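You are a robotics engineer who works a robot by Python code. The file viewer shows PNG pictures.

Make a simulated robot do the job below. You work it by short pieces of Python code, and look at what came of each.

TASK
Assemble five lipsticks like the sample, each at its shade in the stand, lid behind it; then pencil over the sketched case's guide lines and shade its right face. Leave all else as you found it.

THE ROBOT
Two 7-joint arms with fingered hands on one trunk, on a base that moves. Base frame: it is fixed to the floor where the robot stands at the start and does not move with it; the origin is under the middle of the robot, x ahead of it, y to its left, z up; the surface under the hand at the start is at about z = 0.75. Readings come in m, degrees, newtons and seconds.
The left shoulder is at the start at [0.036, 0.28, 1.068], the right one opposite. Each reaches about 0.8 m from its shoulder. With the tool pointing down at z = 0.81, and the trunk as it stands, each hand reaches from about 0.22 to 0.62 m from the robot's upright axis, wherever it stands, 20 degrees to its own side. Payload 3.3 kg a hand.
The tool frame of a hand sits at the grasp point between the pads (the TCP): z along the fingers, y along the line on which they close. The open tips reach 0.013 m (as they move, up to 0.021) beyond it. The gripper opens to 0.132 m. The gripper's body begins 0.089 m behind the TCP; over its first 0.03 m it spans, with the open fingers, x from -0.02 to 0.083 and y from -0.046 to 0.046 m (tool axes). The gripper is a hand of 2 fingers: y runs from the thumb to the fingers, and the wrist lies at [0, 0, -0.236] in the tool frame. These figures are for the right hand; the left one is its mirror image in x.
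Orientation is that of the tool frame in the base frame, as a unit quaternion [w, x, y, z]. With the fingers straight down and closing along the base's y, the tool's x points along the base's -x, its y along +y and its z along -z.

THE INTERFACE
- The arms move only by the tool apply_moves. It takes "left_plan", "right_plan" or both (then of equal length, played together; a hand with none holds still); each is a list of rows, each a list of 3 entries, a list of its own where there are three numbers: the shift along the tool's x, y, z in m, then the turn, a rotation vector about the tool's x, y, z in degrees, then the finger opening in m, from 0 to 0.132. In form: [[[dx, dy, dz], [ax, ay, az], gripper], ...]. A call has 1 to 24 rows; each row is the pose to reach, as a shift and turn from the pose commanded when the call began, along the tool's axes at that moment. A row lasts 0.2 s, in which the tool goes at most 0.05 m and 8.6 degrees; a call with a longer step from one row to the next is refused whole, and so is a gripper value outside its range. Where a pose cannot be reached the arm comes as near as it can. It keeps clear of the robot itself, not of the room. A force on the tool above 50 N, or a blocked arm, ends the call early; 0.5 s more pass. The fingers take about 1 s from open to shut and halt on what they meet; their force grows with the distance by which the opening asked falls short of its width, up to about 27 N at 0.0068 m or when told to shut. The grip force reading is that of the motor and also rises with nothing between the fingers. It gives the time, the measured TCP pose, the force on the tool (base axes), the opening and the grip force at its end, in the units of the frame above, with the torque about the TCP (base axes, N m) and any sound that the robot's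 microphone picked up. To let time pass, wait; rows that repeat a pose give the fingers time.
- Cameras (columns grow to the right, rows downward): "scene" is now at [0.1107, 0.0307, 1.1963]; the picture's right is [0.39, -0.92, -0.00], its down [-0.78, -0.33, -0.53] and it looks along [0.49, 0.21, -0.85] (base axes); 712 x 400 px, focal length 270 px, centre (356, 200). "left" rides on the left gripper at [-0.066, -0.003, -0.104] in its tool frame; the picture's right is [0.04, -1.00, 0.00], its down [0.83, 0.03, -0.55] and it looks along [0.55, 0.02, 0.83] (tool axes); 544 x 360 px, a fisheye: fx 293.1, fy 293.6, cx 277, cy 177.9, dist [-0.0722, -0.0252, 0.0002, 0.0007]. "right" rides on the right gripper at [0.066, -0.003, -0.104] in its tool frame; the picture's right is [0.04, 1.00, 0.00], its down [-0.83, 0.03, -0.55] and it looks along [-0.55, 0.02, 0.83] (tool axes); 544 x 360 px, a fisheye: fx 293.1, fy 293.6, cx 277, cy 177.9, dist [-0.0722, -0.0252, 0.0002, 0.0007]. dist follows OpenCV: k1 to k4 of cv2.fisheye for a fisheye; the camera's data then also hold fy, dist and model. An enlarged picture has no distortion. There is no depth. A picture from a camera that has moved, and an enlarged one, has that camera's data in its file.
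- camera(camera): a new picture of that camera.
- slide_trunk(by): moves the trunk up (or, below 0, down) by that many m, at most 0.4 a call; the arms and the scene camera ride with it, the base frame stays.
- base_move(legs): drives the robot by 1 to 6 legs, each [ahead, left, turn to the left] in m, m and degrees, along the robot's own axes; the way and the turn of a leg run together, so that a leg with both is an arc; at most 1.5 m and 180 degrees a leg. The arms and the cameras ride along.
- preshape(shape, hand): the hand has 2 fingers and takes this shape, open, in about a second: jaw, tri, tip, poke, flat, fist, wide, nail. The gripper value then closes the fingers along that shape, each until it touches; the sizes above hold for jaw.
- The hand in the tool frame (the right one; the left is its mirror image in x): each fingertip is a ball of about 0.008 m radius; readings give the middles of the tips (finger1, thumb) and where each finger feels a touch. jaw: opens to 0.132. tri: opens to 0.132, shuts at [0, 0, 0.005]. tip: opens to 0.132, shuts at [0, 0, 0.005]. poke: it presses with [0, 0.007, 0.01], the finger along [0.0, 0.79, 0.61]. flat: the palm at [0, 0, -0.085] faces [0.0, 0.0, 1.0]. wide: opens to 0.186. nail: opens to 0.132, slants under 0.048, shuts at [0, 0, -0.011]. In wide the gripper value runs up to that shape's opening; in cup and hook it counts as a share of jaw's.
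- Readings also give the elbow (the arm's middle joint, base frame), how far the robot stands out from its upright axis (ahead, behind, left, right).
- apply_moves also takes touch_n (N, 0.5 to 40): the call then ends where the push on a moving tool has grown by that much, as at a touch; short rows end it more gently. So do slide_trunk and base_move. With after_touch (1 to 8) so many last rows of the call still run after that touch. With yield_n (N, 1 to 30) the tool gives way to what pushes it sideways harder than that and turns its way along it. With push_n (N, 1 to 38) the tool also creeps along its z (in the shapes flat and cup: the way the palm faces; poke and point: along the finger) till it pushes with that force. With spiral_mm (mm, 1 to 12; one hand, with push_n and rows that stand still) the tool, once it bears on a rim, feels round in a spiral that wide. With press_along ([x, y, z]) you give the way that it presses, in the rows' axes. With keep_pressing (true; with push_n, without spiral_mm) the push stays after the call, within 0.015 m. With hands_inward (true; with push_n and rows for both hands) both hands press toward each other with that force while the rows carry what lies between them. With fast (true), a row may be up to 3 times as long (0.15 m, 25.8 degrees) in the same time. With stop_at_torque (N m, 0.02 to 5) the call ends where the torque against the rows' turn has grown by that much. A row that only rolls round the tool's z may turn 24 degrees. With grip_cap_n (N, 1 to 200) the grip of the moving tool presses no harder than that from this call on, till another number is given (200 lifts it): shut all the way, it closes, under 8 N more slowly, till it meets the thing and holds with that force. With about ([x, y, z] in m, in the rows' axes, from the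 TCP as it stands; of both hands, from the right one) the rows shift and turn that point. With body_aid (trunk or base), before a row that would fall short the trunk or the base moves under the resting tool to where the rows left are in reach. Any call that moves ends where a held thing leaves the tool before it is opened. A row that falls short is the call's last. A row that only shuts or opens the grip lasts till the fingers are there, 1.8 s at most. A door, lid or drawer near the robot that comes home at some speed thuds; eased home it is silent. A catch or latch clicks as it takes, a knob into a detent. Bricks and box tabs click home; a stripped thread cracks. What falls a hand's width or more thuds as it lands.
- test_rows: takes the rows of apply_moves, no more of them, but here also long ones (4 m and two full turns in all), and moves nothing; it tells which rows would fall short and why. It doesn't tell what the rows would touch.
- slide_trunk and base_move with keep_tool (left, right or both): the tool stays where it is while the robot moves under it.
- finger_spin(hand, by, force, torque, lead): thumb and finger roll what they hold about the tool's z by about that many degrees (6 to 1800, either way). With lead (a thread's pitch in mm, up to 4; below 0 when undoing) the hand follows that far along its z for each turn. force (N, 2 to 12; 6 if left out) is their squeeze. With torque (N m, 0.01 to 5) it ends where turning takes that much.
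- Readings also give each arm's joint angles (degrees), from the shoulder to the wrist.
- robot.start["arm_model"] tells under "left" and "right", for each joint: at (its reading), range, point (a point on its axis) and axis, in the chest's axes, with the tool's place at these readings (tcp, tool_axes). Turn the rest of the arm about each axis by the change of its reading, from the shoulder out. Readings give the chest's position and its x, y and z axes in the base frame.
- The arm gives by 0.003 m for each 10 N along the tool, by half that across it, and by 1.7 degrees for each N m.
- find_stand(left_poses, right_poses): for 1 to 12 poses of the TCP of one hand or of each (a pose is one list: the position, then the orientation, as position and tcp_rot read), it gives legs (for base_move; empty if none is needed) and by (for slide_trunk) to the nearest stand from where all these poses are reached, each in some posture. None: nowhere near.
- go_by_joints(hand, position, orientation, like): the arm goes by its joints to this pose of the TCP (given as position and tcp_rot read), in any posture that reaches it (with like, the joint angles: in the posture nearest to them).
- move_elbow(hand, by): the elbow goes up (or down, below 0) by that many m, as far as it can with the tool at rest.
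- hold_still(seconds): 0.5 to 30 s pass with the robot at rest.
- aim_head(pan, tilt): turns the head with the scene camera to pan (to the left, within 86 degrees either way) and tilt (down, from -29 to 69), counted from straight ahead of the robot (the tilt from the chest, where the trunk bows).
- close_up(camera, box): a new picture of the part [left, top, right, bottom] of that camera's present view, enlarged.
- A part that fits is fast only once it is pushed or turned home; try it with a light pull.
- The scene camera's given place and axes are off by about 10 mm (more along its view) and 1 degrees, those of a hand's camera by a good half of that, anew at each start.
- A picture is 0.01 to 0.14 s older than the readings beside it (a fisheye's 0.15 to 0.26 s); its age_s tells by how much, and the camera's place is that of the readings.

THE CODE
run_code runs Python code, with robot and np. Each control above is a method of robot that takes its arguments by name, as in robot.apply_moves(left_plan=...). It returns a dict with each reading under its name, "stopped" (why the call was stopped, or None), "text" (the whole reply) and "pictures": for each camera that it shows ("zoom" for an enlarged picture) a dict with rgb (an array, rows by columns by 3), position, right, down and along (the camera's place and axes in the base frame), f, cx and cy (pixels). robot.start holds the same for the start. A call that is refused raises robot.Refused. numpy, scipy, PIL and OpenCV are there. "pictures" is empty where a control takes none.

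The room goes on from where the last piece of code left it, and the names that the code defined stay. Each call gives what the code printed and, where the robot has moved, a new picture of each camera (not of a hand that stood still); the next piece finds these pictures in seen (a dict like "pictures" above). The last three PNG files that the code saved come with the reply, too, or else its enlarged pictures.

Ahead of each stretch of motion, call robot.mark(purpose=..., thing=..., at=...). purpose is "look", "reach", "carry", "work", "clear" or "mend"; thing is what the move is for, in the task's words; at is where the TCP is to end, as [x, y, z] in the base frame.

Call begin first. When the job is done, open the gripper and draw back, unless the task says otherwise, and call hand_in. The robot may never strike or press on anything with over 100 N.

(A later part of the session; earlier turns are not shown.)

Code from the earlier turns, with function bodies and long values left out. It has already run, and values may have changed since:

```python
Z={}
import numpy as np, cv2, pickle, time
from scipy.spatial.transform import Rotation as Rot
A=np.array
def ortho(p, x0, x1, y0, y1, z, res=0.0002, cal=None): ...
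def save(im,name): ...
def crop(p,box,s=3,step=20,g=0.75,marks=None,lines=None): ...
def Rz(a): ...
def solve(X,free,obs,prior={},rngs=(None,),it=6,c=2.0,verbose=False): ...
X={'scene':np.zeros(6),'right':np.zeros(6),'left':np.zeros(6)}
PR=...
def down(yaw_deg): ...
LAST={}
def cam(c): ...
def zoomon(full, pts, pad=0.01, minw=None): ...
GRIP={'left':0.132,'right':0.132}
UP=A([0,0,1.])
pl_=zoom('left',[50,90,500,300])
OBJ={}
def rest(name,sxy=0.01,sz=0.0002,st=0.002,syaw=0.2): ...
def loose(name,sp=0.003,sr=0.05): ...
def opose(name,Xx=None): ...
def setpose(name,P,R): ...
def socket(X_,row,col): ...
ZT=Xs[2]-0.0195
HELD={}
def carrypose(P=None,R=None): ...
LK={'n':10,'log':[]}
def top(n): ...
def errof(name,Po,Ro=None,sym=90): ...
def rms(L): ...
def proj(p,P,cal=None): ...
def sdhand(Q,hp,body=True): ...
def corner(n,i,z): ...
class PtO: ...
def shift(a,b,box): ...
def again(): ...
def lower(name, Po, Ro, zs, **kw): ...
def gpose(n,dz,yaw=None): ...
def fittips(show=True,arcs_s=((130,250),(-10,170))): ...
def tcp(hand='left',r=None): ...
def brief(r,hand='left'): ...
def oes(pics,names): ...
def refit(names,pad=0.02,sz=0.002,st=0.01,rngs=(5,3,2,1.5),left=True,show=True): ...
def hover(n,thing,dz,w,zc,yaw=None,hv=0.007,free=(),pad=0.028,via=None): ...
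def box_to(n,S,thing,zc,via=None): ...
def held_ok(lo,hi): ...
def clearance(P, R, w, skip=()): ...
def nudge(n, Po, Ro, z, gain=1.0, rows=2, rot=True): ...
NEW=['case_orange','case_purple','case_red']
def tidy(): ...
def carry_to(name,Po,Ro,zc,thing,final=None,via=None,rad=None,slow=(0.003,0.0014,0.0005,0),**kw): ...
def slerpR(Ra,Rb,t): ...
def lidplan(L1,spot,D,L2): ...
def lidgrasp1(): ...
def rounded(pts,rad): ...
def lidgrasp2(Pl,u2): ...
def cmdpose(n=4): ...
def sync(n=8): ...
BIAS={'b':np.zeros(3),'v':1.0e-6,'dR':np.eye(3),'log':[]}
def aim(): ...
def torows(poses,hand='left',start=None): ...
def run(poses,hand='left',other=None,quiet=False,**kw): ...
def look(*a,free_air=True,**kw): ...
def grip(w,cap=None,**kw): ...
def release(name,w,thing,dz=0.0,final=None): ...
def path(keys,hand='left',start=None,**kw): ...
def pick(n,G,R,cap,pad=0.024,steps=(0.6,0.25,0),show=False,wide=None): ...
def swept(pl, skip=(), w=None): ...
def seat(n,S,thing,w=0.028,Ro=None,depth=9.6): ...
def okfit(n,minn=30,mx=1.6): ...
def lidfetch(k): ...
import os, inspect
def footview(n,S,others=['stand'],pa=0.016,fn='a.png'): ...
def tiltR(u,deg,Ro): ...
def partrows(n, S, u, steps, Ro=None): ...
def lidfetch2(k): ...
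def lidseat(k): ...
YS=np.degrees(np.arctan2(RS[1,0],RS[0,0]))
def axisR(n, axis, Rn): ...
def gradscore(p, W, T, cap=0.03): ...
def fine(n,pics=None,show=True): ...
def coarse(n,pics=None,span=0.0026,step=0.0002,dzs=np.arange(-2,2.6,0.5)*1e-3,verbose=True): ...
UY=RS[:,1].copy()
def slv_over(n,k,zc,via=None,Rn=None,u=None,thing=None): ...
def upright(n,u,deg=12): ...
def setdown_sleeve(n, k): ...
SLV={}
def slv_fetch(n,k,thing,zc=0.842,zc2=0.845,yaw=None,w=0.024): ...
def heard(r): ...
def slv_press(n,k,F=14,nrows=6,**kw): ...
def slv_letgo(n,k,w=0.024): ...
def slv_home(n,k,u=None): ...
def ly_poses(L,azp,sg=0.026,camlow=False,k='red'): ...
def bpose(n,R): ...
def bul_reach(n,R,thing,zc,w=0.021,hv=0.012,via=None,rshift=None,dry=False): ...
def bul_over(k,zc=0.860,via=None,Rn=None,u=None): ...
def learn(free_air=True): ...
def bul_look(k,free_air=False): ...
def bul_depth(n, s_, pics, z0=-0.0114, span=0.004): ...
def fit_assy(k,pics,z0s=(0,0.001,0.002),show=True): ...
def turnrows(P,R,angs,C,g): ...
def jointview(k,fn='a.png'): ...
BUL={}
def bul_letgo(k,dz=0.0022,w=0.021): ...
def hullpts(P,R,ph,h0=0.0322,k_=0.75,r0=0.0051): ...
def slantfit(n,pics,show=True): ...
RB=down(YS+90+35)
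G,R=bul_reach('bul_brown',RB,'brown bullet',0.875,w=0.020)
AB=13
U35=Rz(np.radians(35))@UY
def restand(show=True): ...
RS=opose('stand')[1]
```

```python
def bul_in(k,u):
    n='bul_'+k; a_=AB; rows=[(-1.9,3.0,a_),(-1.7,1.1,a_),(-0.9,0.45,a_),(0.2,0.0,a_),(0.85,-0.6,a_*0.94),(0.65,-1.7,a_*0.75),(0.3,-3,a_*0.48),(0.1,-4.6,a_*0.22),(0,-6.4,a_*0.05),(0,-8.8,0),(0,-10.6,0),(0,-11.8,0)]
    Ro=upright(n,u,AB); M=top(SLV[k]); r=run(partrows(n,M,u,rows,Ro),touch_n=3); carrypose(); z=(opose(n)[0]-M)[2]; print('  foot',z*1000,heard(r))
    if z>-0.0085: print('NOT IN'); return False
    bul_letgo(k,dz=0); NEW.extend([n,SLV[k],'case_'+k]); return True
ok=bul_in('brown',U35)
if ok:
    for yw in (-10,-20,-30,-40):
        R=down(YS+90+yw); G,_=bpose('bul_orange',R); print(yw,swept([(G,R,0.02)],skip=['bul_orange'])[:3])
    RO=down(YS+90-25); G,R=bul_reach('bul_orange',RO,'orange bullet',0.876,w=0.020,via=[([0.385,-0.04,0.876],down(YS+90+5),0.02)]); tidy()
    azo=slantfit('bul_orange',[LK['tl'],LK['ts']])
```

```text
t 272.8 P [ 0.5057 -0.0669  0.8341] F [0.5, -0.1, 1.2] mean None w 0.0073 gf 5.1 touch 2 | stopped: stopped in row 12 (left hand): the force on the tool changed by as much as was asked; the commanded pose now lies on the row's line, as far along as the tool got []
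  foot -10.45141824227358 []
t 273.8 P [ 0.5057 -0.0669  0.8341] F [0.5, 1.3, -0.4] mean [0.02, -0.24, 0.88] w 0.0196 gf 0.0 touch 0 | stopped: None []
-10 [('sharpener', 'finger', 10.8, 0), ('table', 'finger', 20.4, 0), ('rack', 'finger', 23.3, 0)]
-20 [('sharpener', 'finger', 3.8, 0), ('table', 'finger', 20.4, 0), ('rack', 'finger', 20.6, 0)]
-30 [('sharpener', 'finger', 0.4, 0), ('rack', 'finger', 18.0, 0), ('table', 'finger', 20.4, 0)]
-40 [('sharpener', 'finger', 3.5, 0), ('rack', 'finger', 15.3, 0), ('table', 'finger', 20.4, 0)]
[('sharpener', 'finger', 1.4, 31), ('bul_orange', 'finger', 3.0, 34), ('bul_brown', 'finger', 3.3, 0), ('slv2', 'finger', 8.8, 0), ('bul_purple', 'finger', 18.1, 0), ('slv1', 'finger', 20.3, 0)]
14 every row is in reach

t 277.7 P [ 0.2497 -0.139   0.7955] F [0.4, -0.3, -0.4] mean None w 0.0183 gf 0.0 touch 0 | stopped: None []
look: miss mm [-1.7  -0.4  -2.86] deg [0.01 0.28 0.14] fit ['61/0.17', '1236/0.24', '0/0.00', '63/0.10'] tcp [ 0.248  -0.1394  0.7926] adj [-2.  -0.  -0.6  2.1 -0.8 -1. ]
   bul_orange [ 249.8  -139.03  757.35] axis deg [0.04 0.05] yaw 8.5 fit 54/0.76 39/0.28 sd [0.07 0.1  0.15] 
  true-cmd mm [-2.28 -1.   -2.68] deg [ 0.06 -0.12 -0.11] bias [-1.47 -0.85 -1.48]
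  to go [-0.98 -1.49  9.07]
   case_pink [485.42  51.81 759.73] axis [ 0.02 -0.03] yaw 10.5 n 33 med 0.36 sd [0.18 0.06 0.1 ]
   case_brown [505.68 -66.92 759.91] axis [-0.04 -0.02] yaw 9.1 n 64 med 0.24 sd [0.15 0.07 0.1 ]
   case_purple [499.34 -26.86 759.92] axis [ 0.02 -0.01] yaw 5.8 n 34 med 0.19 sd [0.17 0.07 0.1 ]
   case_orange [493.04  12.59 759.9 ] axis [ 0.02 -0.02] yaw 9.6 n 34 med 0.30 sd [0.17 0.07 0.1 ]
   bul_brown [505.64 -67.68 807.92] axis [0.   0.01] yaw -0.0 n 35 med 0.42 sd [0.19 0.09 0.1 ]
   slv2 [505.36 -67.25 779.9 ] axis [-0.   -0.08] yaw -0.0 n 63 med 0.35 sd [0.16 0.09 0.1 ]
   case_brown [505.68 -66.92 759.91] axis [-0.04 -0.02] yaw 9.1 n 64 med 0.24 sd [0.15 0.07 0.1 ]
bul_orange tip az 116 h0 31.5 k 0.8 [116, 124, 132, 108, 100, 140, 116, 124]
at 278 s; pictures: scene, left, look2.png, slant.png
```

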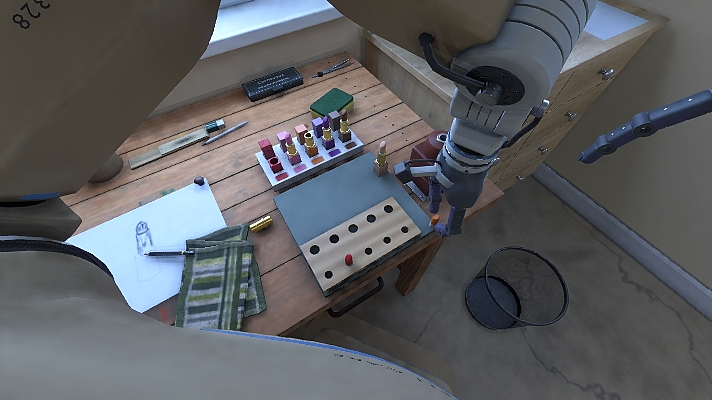

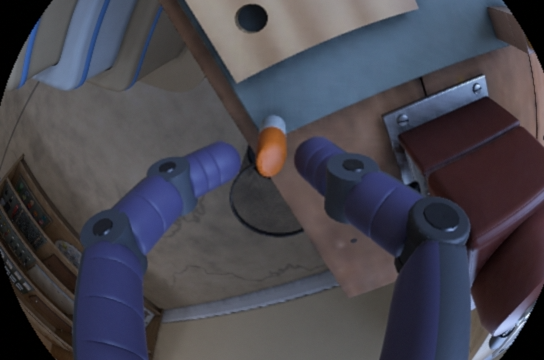

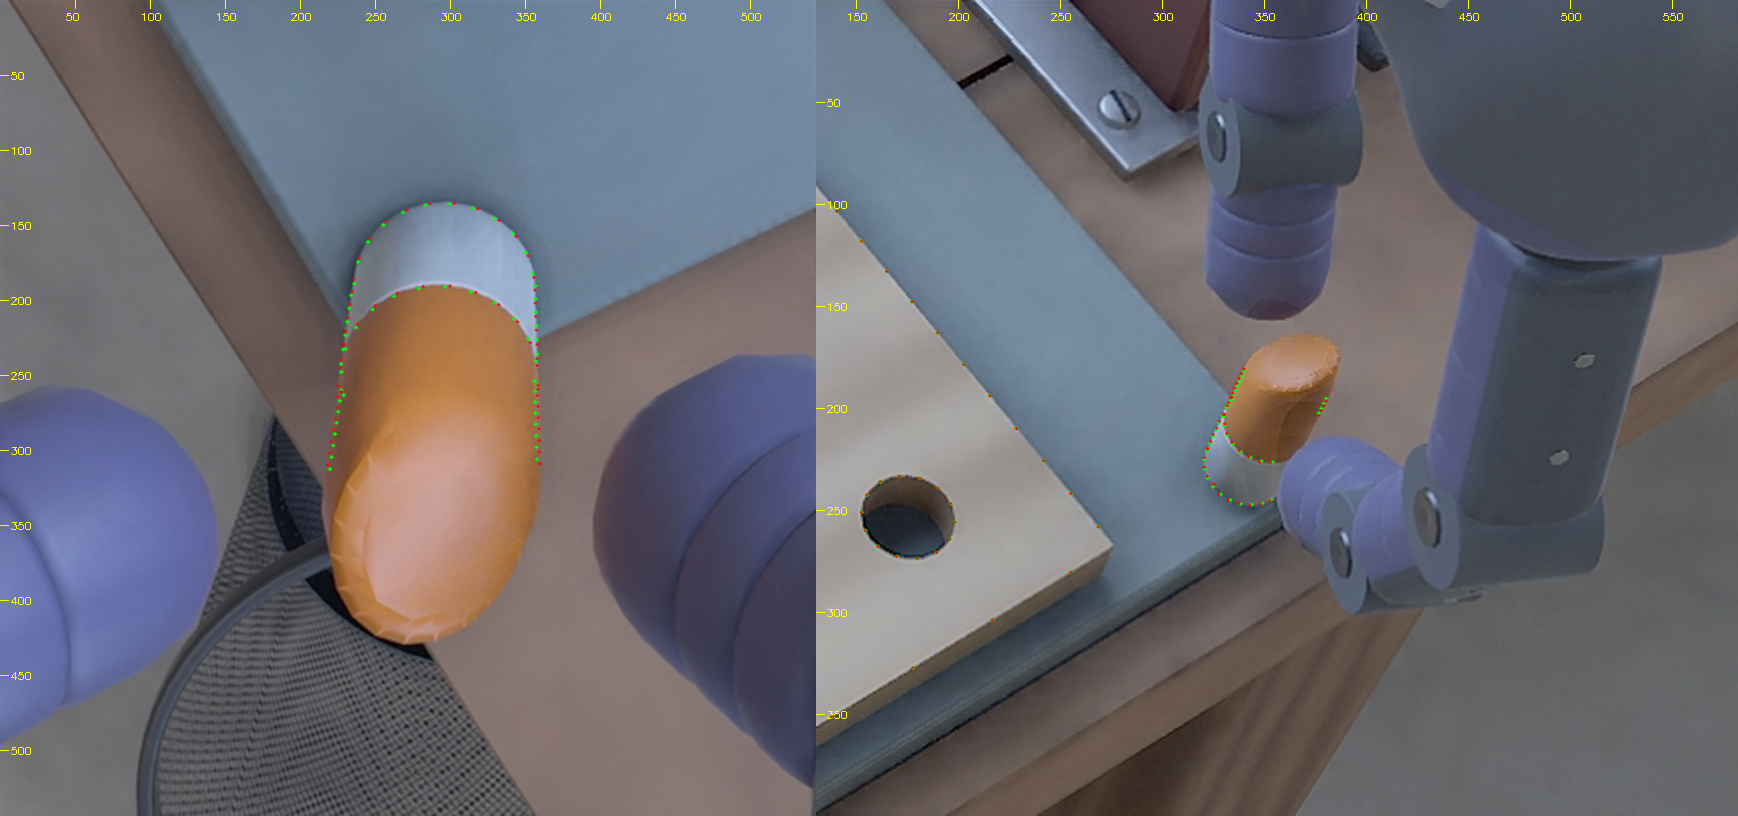

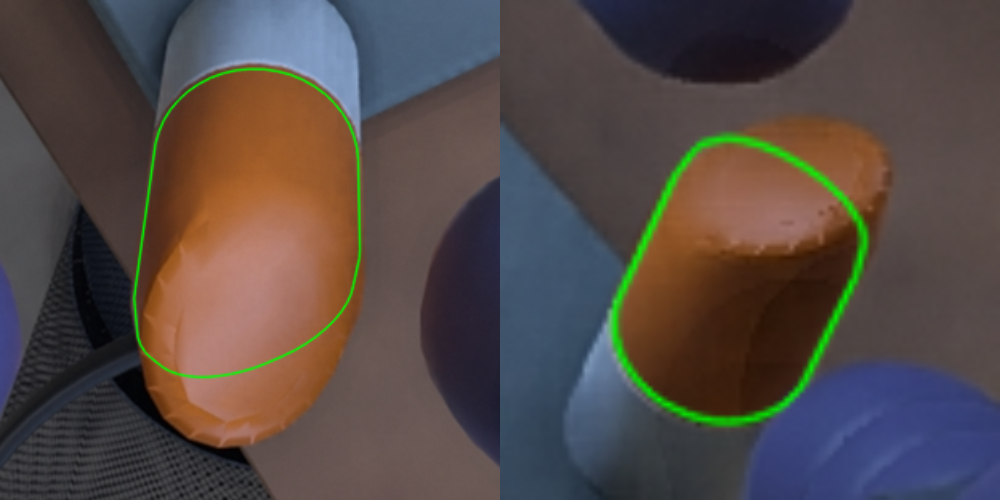

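```python
RO2=down(YS+90-17); G,R=bpose('bul_orange',RO2); P0,R0_=aim(); g=GRIP['left']; n='bul_orange'
rows=[(P0+(G-P0)*A([1,1,f]),slerpR(R0_,R,t_),g) for f,t_ in ((0.3,0.5),(0.7,0.9),(1,1))]+[(G,R,0.0)]
print(swept(rows[:3],skip=[n])[:2])
Pb,Rb=opose(n); r=run(rows,grip_cap_n=5); HELD.clear(); HELD[n]=(R.T@(Pb-G),R.T@Rb)
look([top(n),opose(n)[0]],pad=0.018,wait=False,show=False); print(LAST['left_touch']); assert held_ok(0.008,0.013)
```

```text
[('sharpener', 'finger', 3.4, 0), ('table', 'finger', 20.5, 2)]
t 279.9 P [ 0.2496 -0.1389  0.7835] F [0.7, -0.2, 0.3] mean None w 0.0075 gf 4.9 touch 2 | stopped: None []
look: miss mm [ 0.24  0.93 -1.45] deg [ 0.19 -0.29 -0.04] fit ['58/0.13', '1231/0.24', '0/0.00', '62/0.10'] tcp [ 0.2499 -0.138   0.7821] adj [-1.8 -1.2 -1.5  4.8 -2.3 -3.5]
   bul_orange [ 249.81 -139.54  755.47] axis deg [-1.1   2.66] yaw 8.4 fit 17/0.84 24/0.26 sd [0.09 0.15 0.32] ('in hand', array([ 1.69, -0.01, 26.62]))
  true-cmd mm [-1.22  0.08 -2.93] deg [ 0.25 -0.52 -0.21] bias [-1.06 -0.33 -1.79]
[[0.0017, 0.0059, 0.0052], [0.0004, -0.0059, 0.0051]]
at 280 s; pictures: scene, left, 1331_zoom.png, 1332_zoom.png, 1333_zoom.png
```

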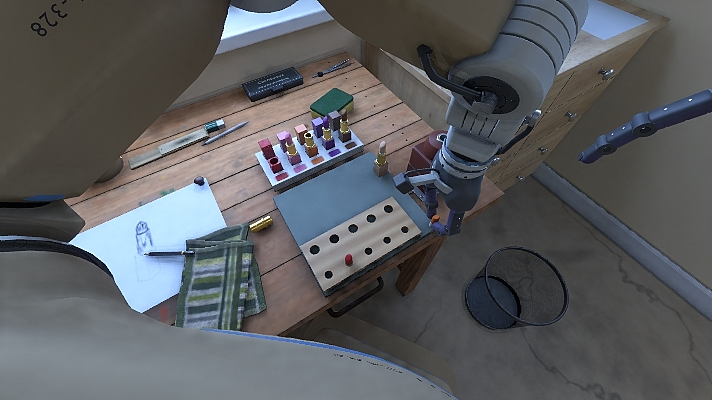

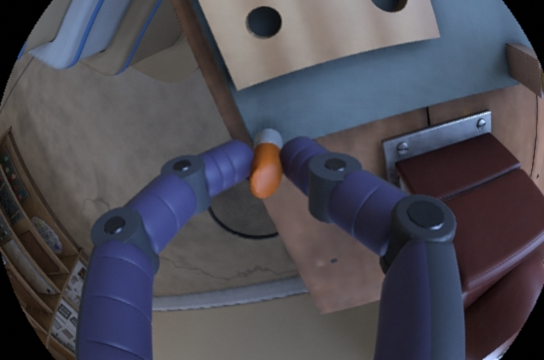

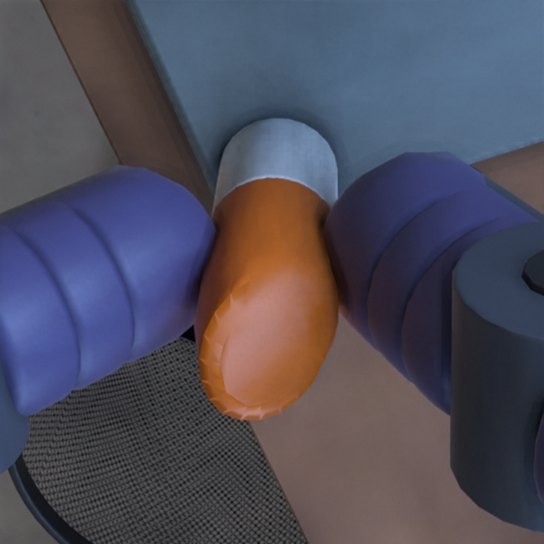

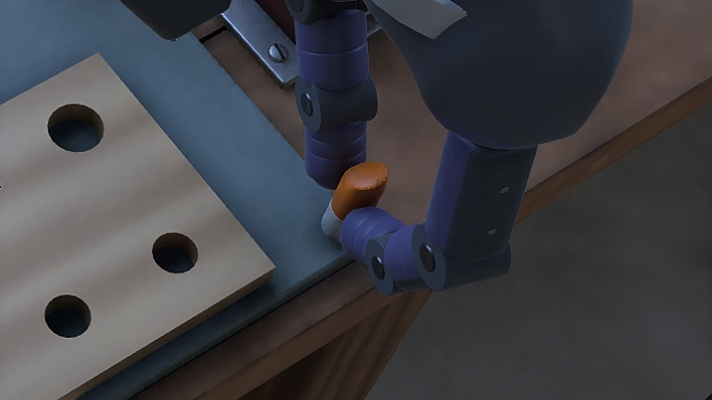

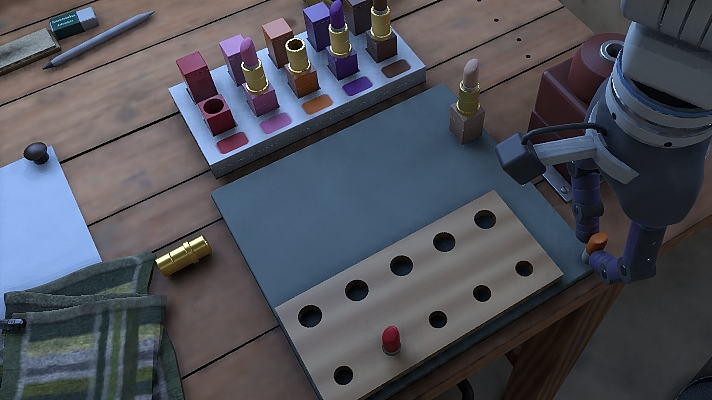

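```python
BIAS['b']=A([-1.0,-0.8,-0.8])*1e-3; BIAS['m']=A([-0.9,-0.8,-0.6])*1e-3; HELD[n]=(A([0.0011,0,0.0255]),HELD[n][1]); X[LK['al']]=np.zeros(6)
M=bul_over('orange',zc=0.862,Rn=RB,u=U35,via=[([0.375,-0.025,0.868],down(YS+90+20),None)])
```

```text
[('slv0', 'part', 3.8, 38), ('sharpener', 'finger', 8.9, 0), ('table', 'part', 11.7, 0), ('bul_pink', 'finger', 16.6, 38), ('bul_purple', 'finger', 23.6, 38), ('slv1', 'part', 25.1, 38)]
15 every row is in reach

t 284.1 P [0.4906 0.0156 0.8484] F [-0.6, -0.6, 0.5] mean None w 0.0072 gf 2.8 touch 2 | stopped: None []
look: miss mm [-0.76 -0.44  0.  ] deg [-0.05 -0.03  0.11] fit ['633/0.35', '1119/0.23', '67/0.58', '638/0.34'] tcp [0.4899 0.0151 0.8484] adj [-1.1 -1.  -1.7 -3.8 -1.4 -2.1]
   slv0 [492.76  12.53 779.75] axis deg [0.02 0.02] yaw 5.5 fit 45/0.88 65/0.43 sd [0.09 0.07 0.1 ] 
   bul_orange [494.31   9.81 820.72] axis deg [-8.88  7.75] yaw 59.3 fit 18/0.65 21/0.13 sd [0.11 0.11 0.21] ('in hand', array([ 1.84,  0.03, 28.48]))
  true-cmd mm [-1.76 -1.24 -0.8 ] deg [ 0.12 -0.44 -0.08] bias [-1.33 -1.02 -0.7 ]
  coarse dz 1.0 top [-0.  0. -0.] foot [ 0.7 -1.1  0.3] [np.float64(27.4), np.float64(28.6), np.float64(30.3), np.float64(32.0), np.float64(32.6)]
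  fine bul_orange [494.45   9.47 823.29] axis deg [-12.38   9.69] ['17/23 0.80', '19/31 0.42'] ('in hand', array([ 2.64,  0.22, 26.03]))
  to go (stand axes) mm [-0.03  1.77  0.28] tilt [-12.38   9.69]
at 285 s; pictures: scene, left, look1.png
```

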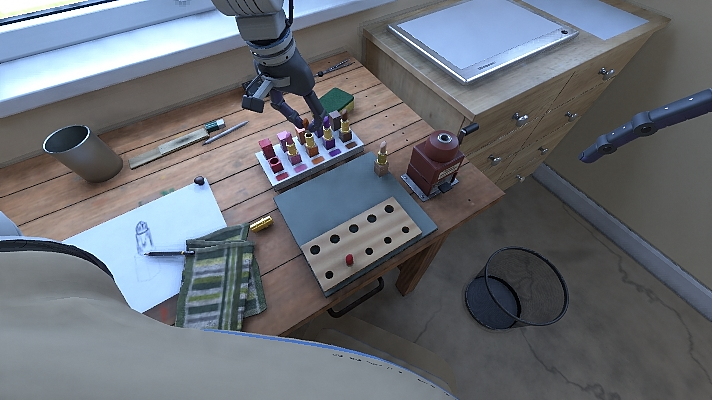

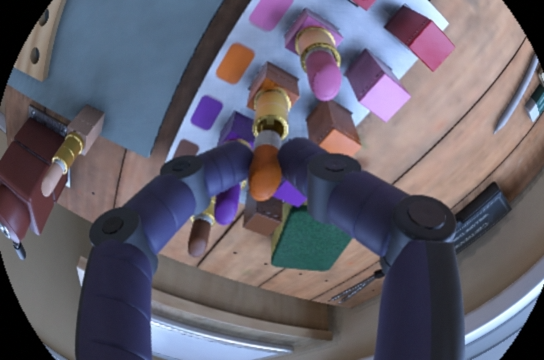

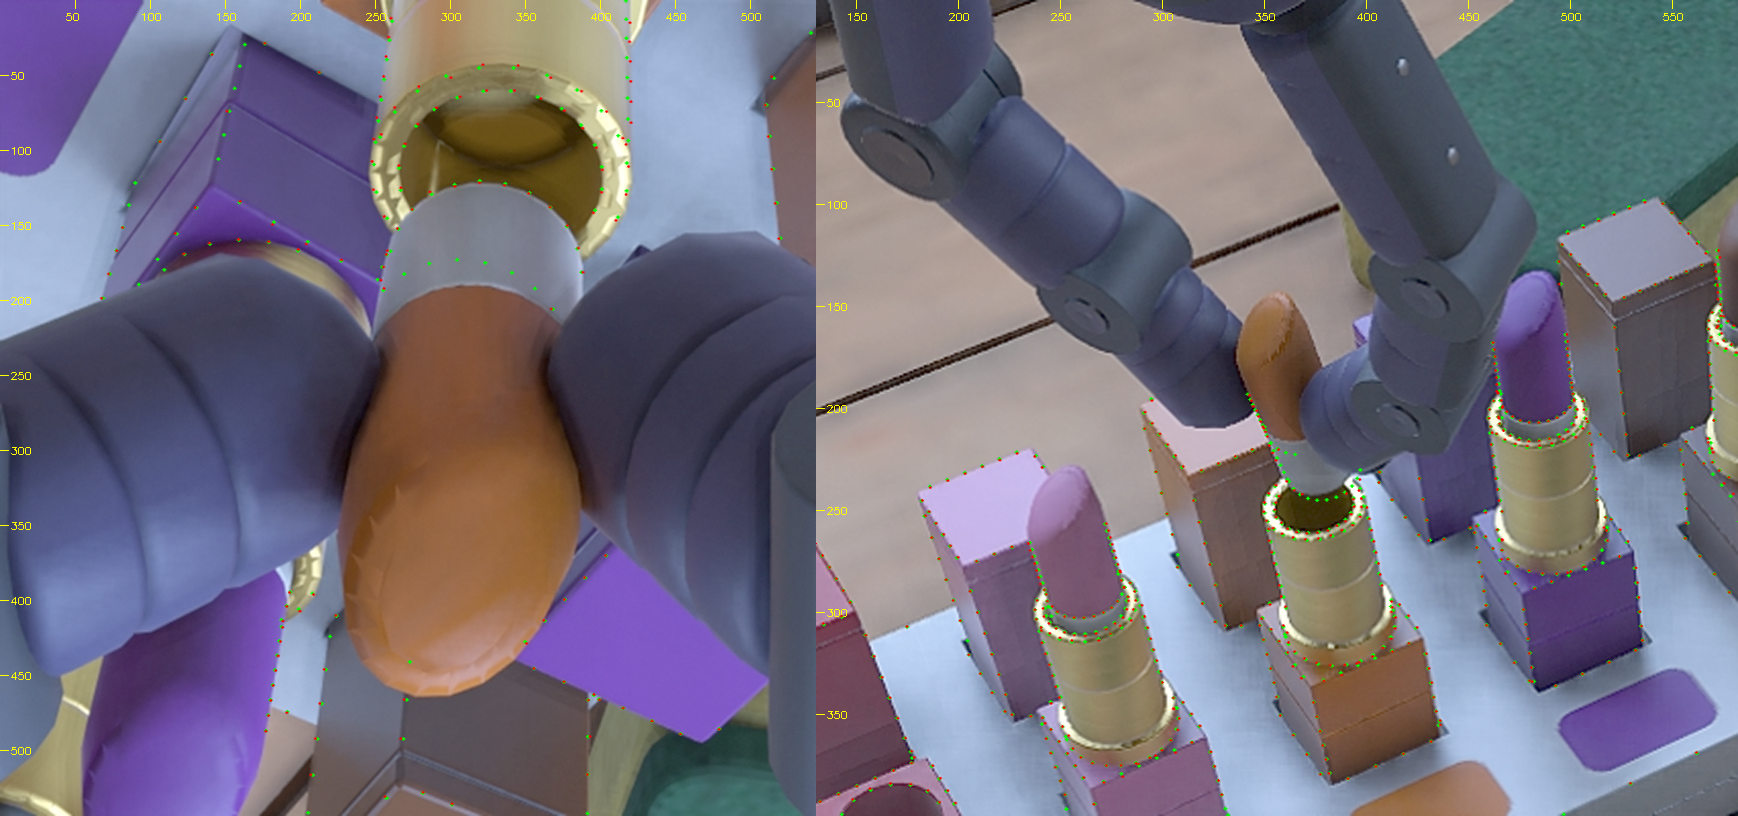

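```python
def bul_multi(n,zs=(22.5,23.5,24.5,25.5),xs=(0,1,2),tl_=(-4,0,4)):
    Pt_,Rt_=tcp(); best=None; k='o_'+n; pics=[LK['tl'],LK['ts']]; Q0=np.diag([1.,-1,-1])
    base=HELD[n][1] if abs(HELD[n][1][2,2])<0.99 else Q0
    for z in zs:
        for x in xs:
            for a_ in tl_:
                Q=Rot.from_rotvec([0,np.radians(a_),0]).as_matrix()@base; C=A([x*1e-3,0,0.0045]); setpose(n,Pt_+Rt_@(C-Q[:,2]*(z*1e-3-0.0045)),Rt_@Q); loose(n,0.002,0.08)
                of=oes(pics,[n])
                for rg in (5,3,1.5):
                    for o in of: o.measure(X,rg*(1.6 if o.p['cam']=='left' else 0.7)+0.5)
                    solve(X,[k],of,PR,it=2,c=max(2,rg))
                r=np.concatenate([o.res(X) for o in of]); sc_=np.exp(-r**2/2).sum()
                if best is None or sc_>best[0]: best=(sc_,opose(n))
    setpose(n,*best[1]); loose(n,0.002,0.05); fine(n); print('  score',best[0])
bul_multi('bul_orange'); errof(n,top(SLV['orange'])-U35*0.0019+UP*0.005); print(LAST['left_touch'],LAST['left_gripper_force'])
```

```text
fine bul_orange [493.64  10.34 824.79] axis deg [-6.49  7.75] ['21/21 0.30', '32/32 0.22'] ('in hand', array([ 1.74,  0.21, 24.33]))
  score 54.29534653439208
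  to go (stand axes) mm [ 0.61  0.77 -1.22] tilt [-6.49  7.75] 
[[0.002, 0.0072, 0.0058], [0.0015, -0.0056, 0.0045]] 2.6
at 285 s; pictures: look1.png
```

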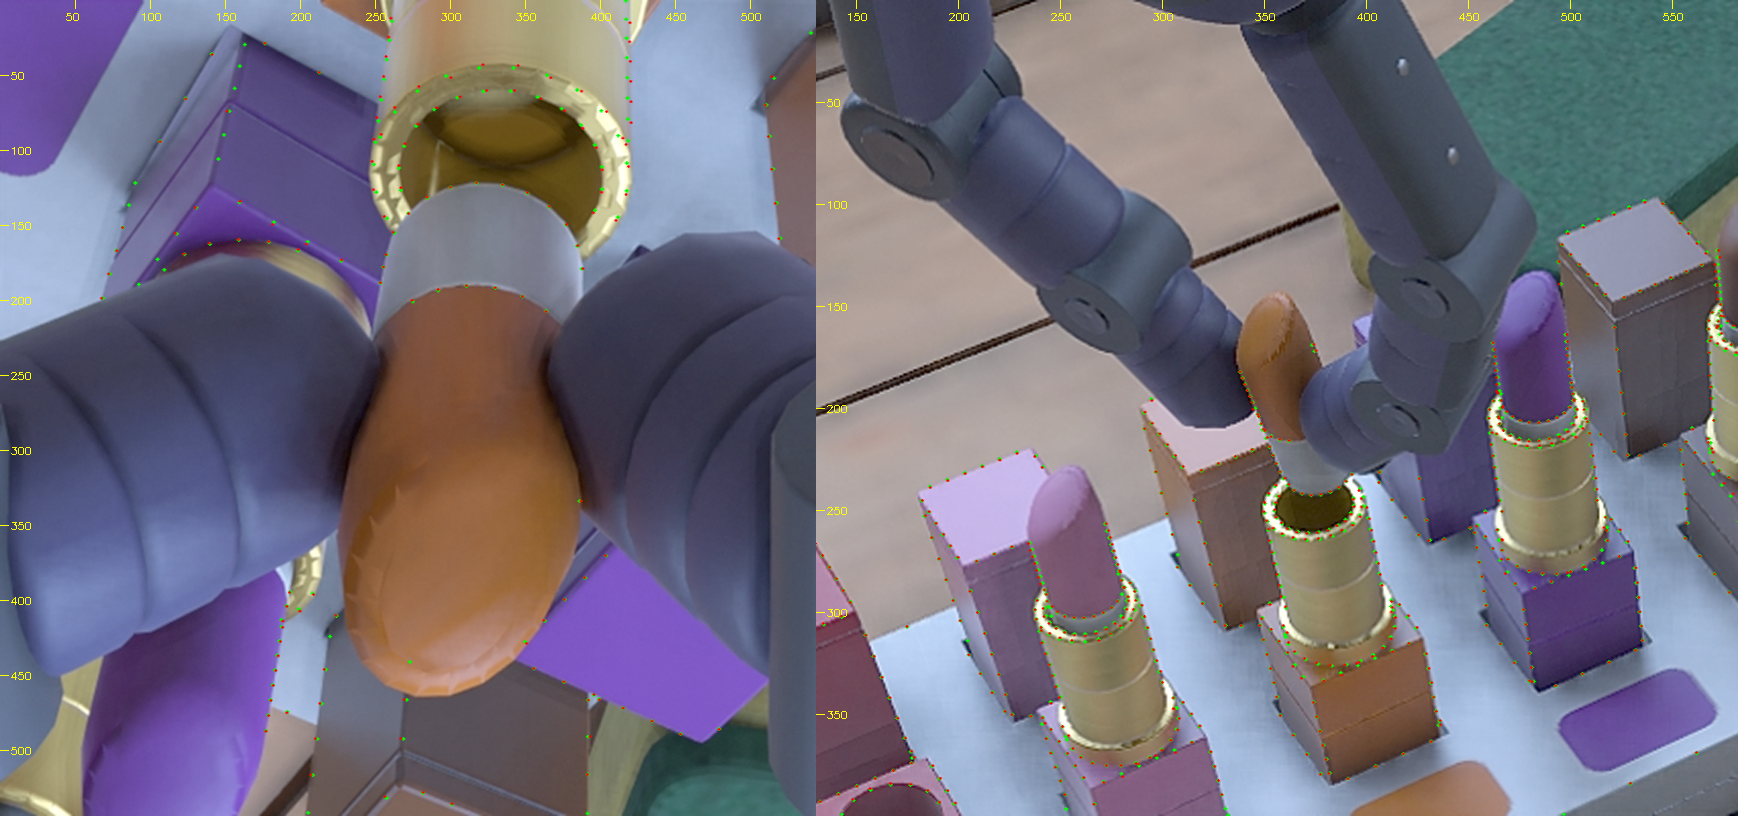

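```python
ok=bul_in('orange',U35); print(ok)
print(LAST['stands out'],LAST['right_position'],LAST['right_elbow'],LAST['left_elbow'],LAST['robot x, y, heading'])
```

```text
t 287.3 P [0.4917 0.0141 0.8311] F [-0.8, 0.5, 2.9] mean None w 0.0072 gf 2.9 touch 2 | stopped: None []
  foot -11.800000000000033 []
t 288.5 P [0.4917 0.0141 0.8311] F [0.6, -0.5, 0.0] mean [-0.08, 0.29, 0.9] w 0.021 gf 0.0 touch 0 | stopped: None []
True
[0.479, 0.287, 0.486, 0.413] [0.1386, -0.3143, 0.9576] [-0.0845, -0.2918, 1.2693] [0.4697, 0.2203, 1.1763] [-0.0102, 0.1121, -44.0]
at 288 s; pictures: scene, left
```

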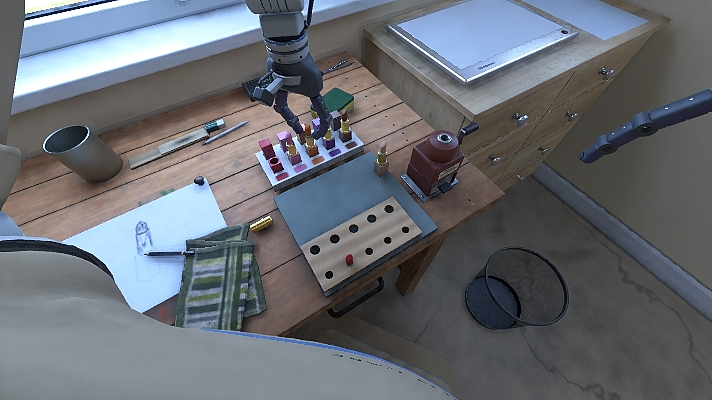

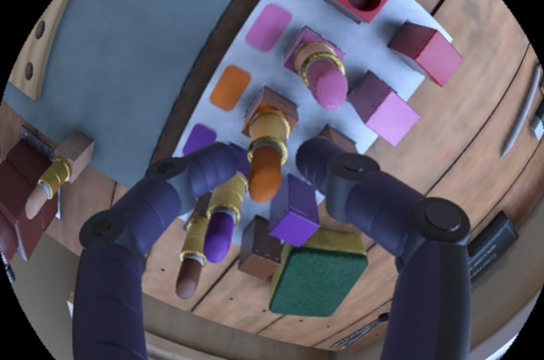

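```python
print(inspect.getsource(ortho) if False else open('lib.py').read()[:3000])
FS=cam('scene'); FS['adj']=LK['as']
sk1=zoomon(FS,[[0.40,0.36,0.75],[0.33,0.34,0.75]],0.025); sk2=zoomon(FS,[[0.47,0.37,0.75],[0.39,0.35,0.75]],0.025); sk3=zoomon(FS,[[0.47,0.40,0.75],[0.28,0.22,0.75],[0.28,0.40,0.75]],0.02)
save(np.vstack([crop(z_,[0,0,712,400],s=2,step=50,g=1.6) for z_ in (sk1,sk3)]),'a.png')
```

```text
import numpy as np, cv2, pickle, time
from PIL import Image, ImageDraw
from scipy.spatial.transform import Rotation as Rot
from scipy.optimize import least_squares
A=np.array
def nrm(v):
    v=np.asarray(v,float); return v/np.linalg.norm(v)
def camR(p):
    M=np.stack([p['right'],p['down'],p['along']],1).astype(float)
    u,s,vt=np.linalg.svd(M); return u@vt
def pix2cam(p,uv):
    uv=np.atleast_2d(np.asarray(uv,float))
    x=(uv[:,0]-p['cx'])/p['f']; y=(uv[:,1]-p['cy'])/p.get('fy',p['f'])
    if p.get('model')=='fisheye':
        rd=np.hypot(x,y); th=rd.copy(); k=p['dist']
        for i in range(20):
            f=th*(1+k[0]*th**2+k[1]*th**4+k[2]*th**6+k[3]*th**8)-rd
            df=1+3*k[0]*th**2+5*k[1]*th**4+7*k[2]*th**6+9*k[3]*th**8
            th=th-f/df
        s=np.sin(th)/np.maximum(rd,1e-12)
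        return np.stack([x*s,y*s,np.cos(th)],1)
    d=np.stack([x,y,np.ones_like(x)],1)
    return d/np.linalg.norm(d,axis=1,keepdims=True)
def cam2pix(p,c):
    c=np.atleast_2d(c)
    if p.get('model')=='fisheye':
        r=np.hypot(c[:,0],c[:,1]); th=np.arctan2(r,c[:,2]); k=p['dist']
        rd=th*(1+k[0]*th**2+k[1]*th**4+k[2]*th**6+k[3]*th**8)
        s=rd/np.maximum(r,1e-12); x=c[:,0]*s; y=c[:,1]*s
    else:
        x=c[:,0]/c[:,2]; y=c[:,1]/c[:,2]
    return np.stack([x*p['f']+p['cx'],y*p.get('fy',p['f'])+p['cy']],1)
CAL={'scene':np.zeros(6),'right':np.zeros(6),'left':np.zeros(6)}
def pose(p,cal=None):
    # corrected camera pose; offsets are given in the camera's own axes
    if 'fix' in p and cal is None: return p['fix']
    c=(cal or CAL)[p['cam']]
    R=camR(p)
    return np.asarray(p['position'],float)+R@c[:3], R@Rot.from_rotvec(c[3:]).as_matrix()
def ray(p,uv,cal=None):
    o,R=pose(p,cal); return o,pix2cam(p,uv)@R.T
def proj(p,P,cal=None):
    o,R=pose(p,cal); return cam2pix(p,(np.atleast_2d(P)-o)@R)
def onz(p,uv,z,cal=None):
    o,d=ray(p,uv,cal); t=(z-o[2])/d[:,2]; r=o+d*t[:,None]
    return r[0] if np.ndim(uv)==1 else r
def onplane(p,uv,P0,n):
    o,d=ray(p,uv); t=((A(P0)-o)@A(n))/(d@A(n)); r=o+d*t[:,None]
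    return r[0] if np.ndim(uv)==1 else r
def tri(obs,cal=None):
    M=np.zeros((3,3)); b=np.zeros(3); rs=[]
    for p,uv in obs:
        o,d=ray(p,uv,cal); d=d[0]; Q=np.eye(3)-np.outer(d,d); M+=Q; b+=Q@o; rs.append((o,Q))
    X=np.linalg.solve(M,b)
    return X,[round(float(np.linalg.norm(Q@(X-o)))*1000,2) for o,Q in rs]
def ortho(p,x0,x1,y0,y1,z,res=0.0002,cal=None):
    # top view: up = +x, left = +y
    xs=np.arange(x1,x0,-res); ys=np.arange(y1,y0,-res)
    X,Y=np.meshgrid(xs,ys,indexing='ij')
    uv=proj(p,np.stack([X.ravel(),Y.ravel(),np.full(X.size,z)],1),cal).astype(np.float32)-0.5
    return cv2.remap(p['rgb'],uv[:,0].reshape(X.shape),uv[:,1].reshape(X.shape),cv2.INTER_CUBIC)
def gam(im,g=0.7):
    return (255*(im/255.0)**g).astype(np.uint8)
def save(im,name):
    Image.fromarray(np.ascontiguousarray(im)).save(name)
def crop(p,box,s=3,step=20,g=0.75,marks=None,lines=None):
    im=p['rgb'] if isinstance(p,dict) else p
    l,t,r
at 288 s; pictures: a.png
```

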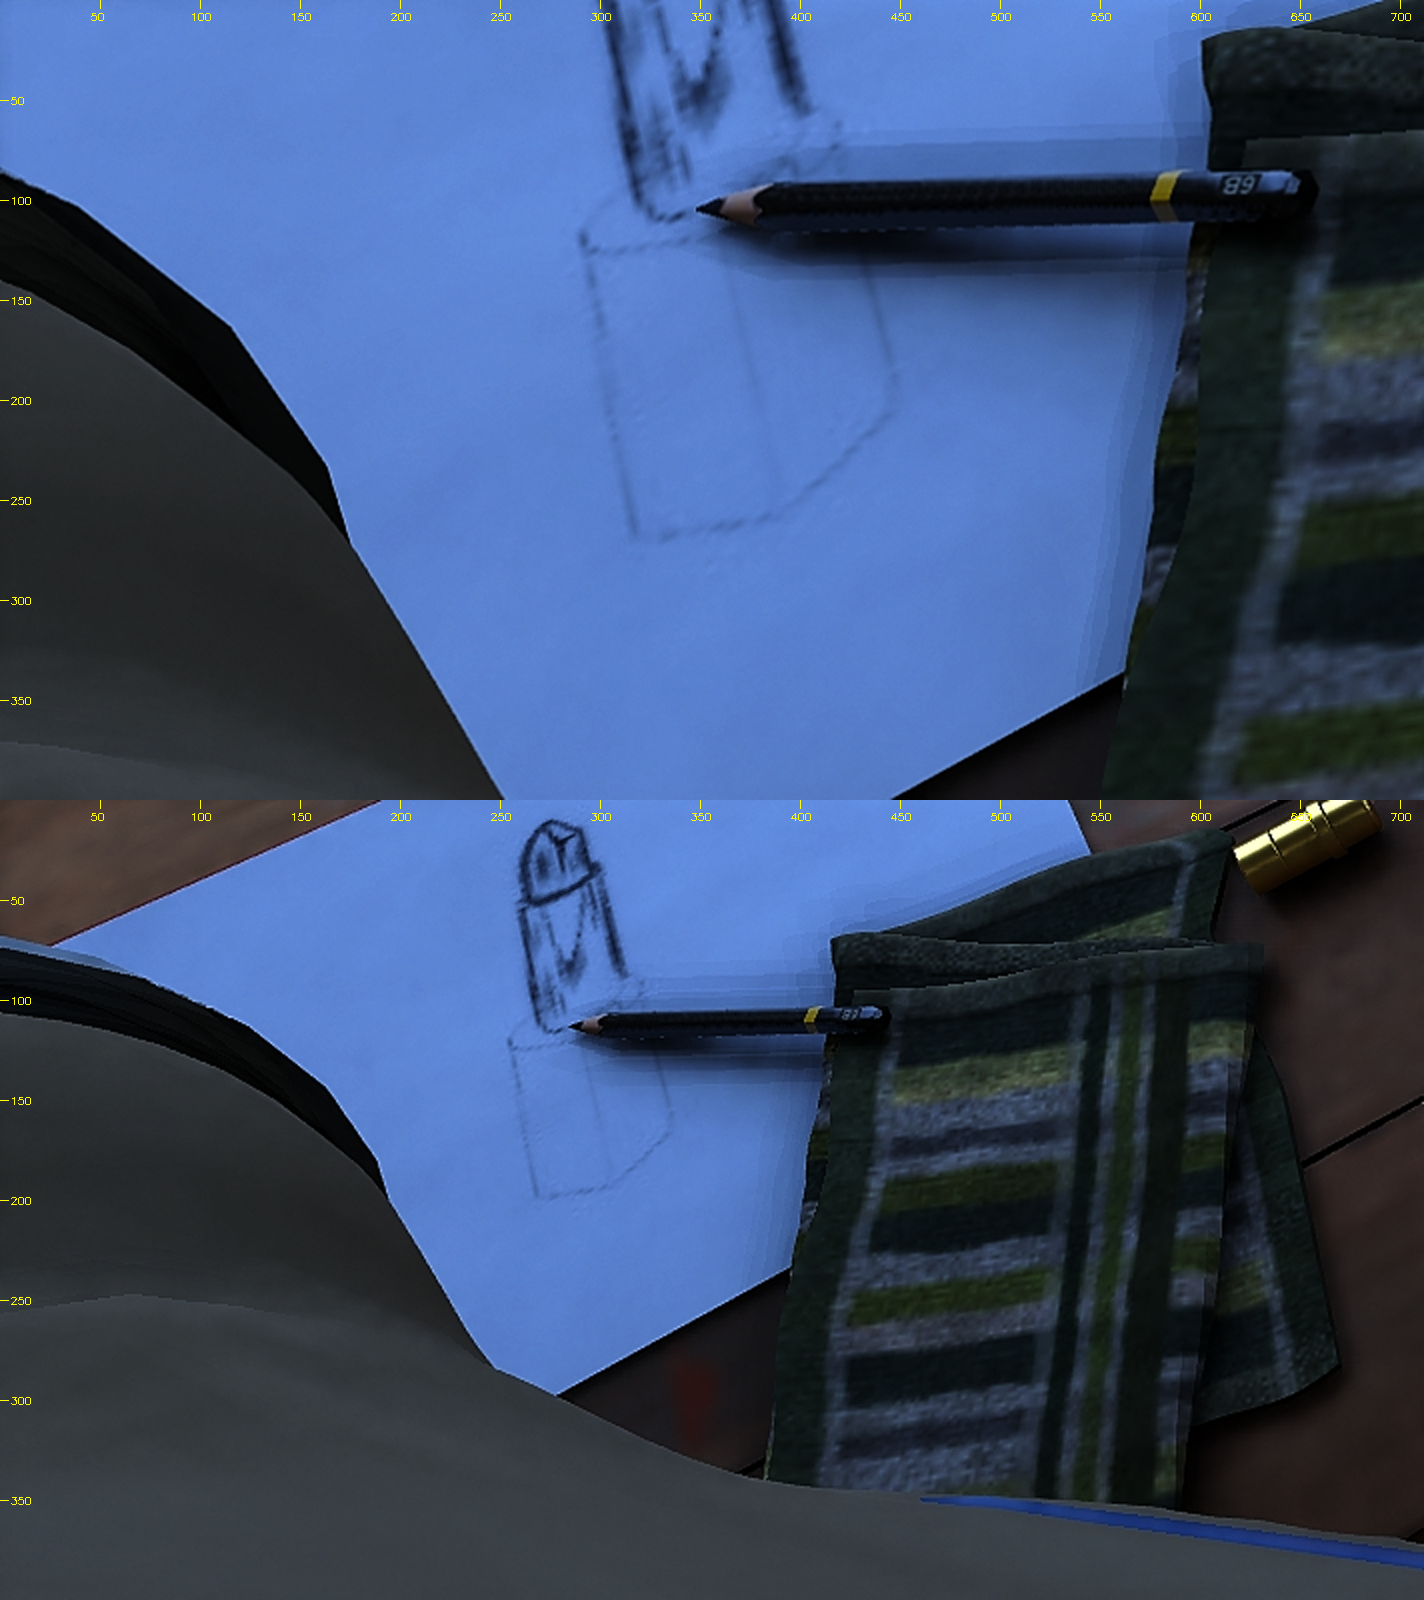

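```python
ZP=ZT+0.0004
def topview(p,box=(0.31,0.42,0.295,0.385),res=0.0001,z=None,lo=0.80,hi=1.04,grid=True,sg=2.0):
    x0,x1,y0,y1=box; im=ortho(p,x0,x1,y0,y1,ZP if z is None else z,res).astype(np.float32).mean(2)
    sm=cv2.GaussianBlur(im,(0,0),sg); k=int(0.007/res)|1
    small=cv2.resize(sm,None,fx=0.25,fy=0.25,interpolation=cv2.INTER_AREA); bg=cv2.resize(cv2.GaussianBlur(cv2.medianBlur(np.clip(small,0,255).astype(np.uint8),(k//4*2)|1).astype(np.float32),(0,0),3),(im.shape[1],im.shape[0]))
    q=sm/np.maximum(bg,5); out=np.repeat((np.clip((q-lo)/(hi-lo),0,1)*255).astype(np.uint8)[:,:,None],3,2)
    if grid:
        for x in np.arange(np.ceil(x0*100)/100,x1,0.01):
            v=int(round((x1-x)/res)); cv2.line(out,(0,v),(12,v),(255,0,0),1); cv2.putText(out,'%d'%round(x*1000),(14,v+4),0,0.45,(255,0,0),1)
        for y in np.arange(np.ceil(y0*100)/100,y1,0.01):
            u=int(round((y1-y)/res)); cv2.line(out,(u,0),(u,12),(255,0,0),1); cv2.putText(out,'%d'%round(y*1000),(u-14,26),0,0.45,(255,0,0),1)
    return out,q
o1,_=topview(sk1); print({k:(v['cam'] if isinstance(v,dict) else 0) for k,v in Z.items()})
o2,_=topview(Z['s_sk']); o3,_=topview(Z['l_sk'])
save(np.hstack([o1,o3]),'a.png')
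```

```text
Traceback (most recent call last):
  File "code148", line 13, in <module>
    o1,_=topview(sk1); print({k:(v['cam'] if isinstance(v,dict) else 0) for k,v in Z.items()})
                                 ~^^^^^^^
KeyError: 'cam'
at 288 s; pictures: none, as the robot has not moved
```

```python
print({k:v.get('cam') for k,v in Z.items()})
pl_=dict(Z['l_sk'],cam='left'); ps_=dict(Z['s_sk'],cam='scene')
o1,_=topview(sk1); o3,_=topview(pl_); o2,_=topview(ps_)
save(np.hstack([o1,o3]),'a.png')
```

```text
Traceback (most recent call last):
  File "code149", line 1, in <module>
    print({k:v.get('cam') for k,v in Z.items()})
             ^^^^^
AttributeError: 'NoneType' object has no attribute 'get'
at 288 s; pictures: none, as the robot has not moved
```

```python
pl_=dict(Z['l_sk'],cam='left'); ps_=dict(Z['s_sk'],cam='scene')
o1,_=topview(sk1); o3,_=topview(pl_); o2,_=topview(ps_)
save(np.hstack([o1,o3]),'a.png')
```

```text
at 288 s; pictures: a.png
```

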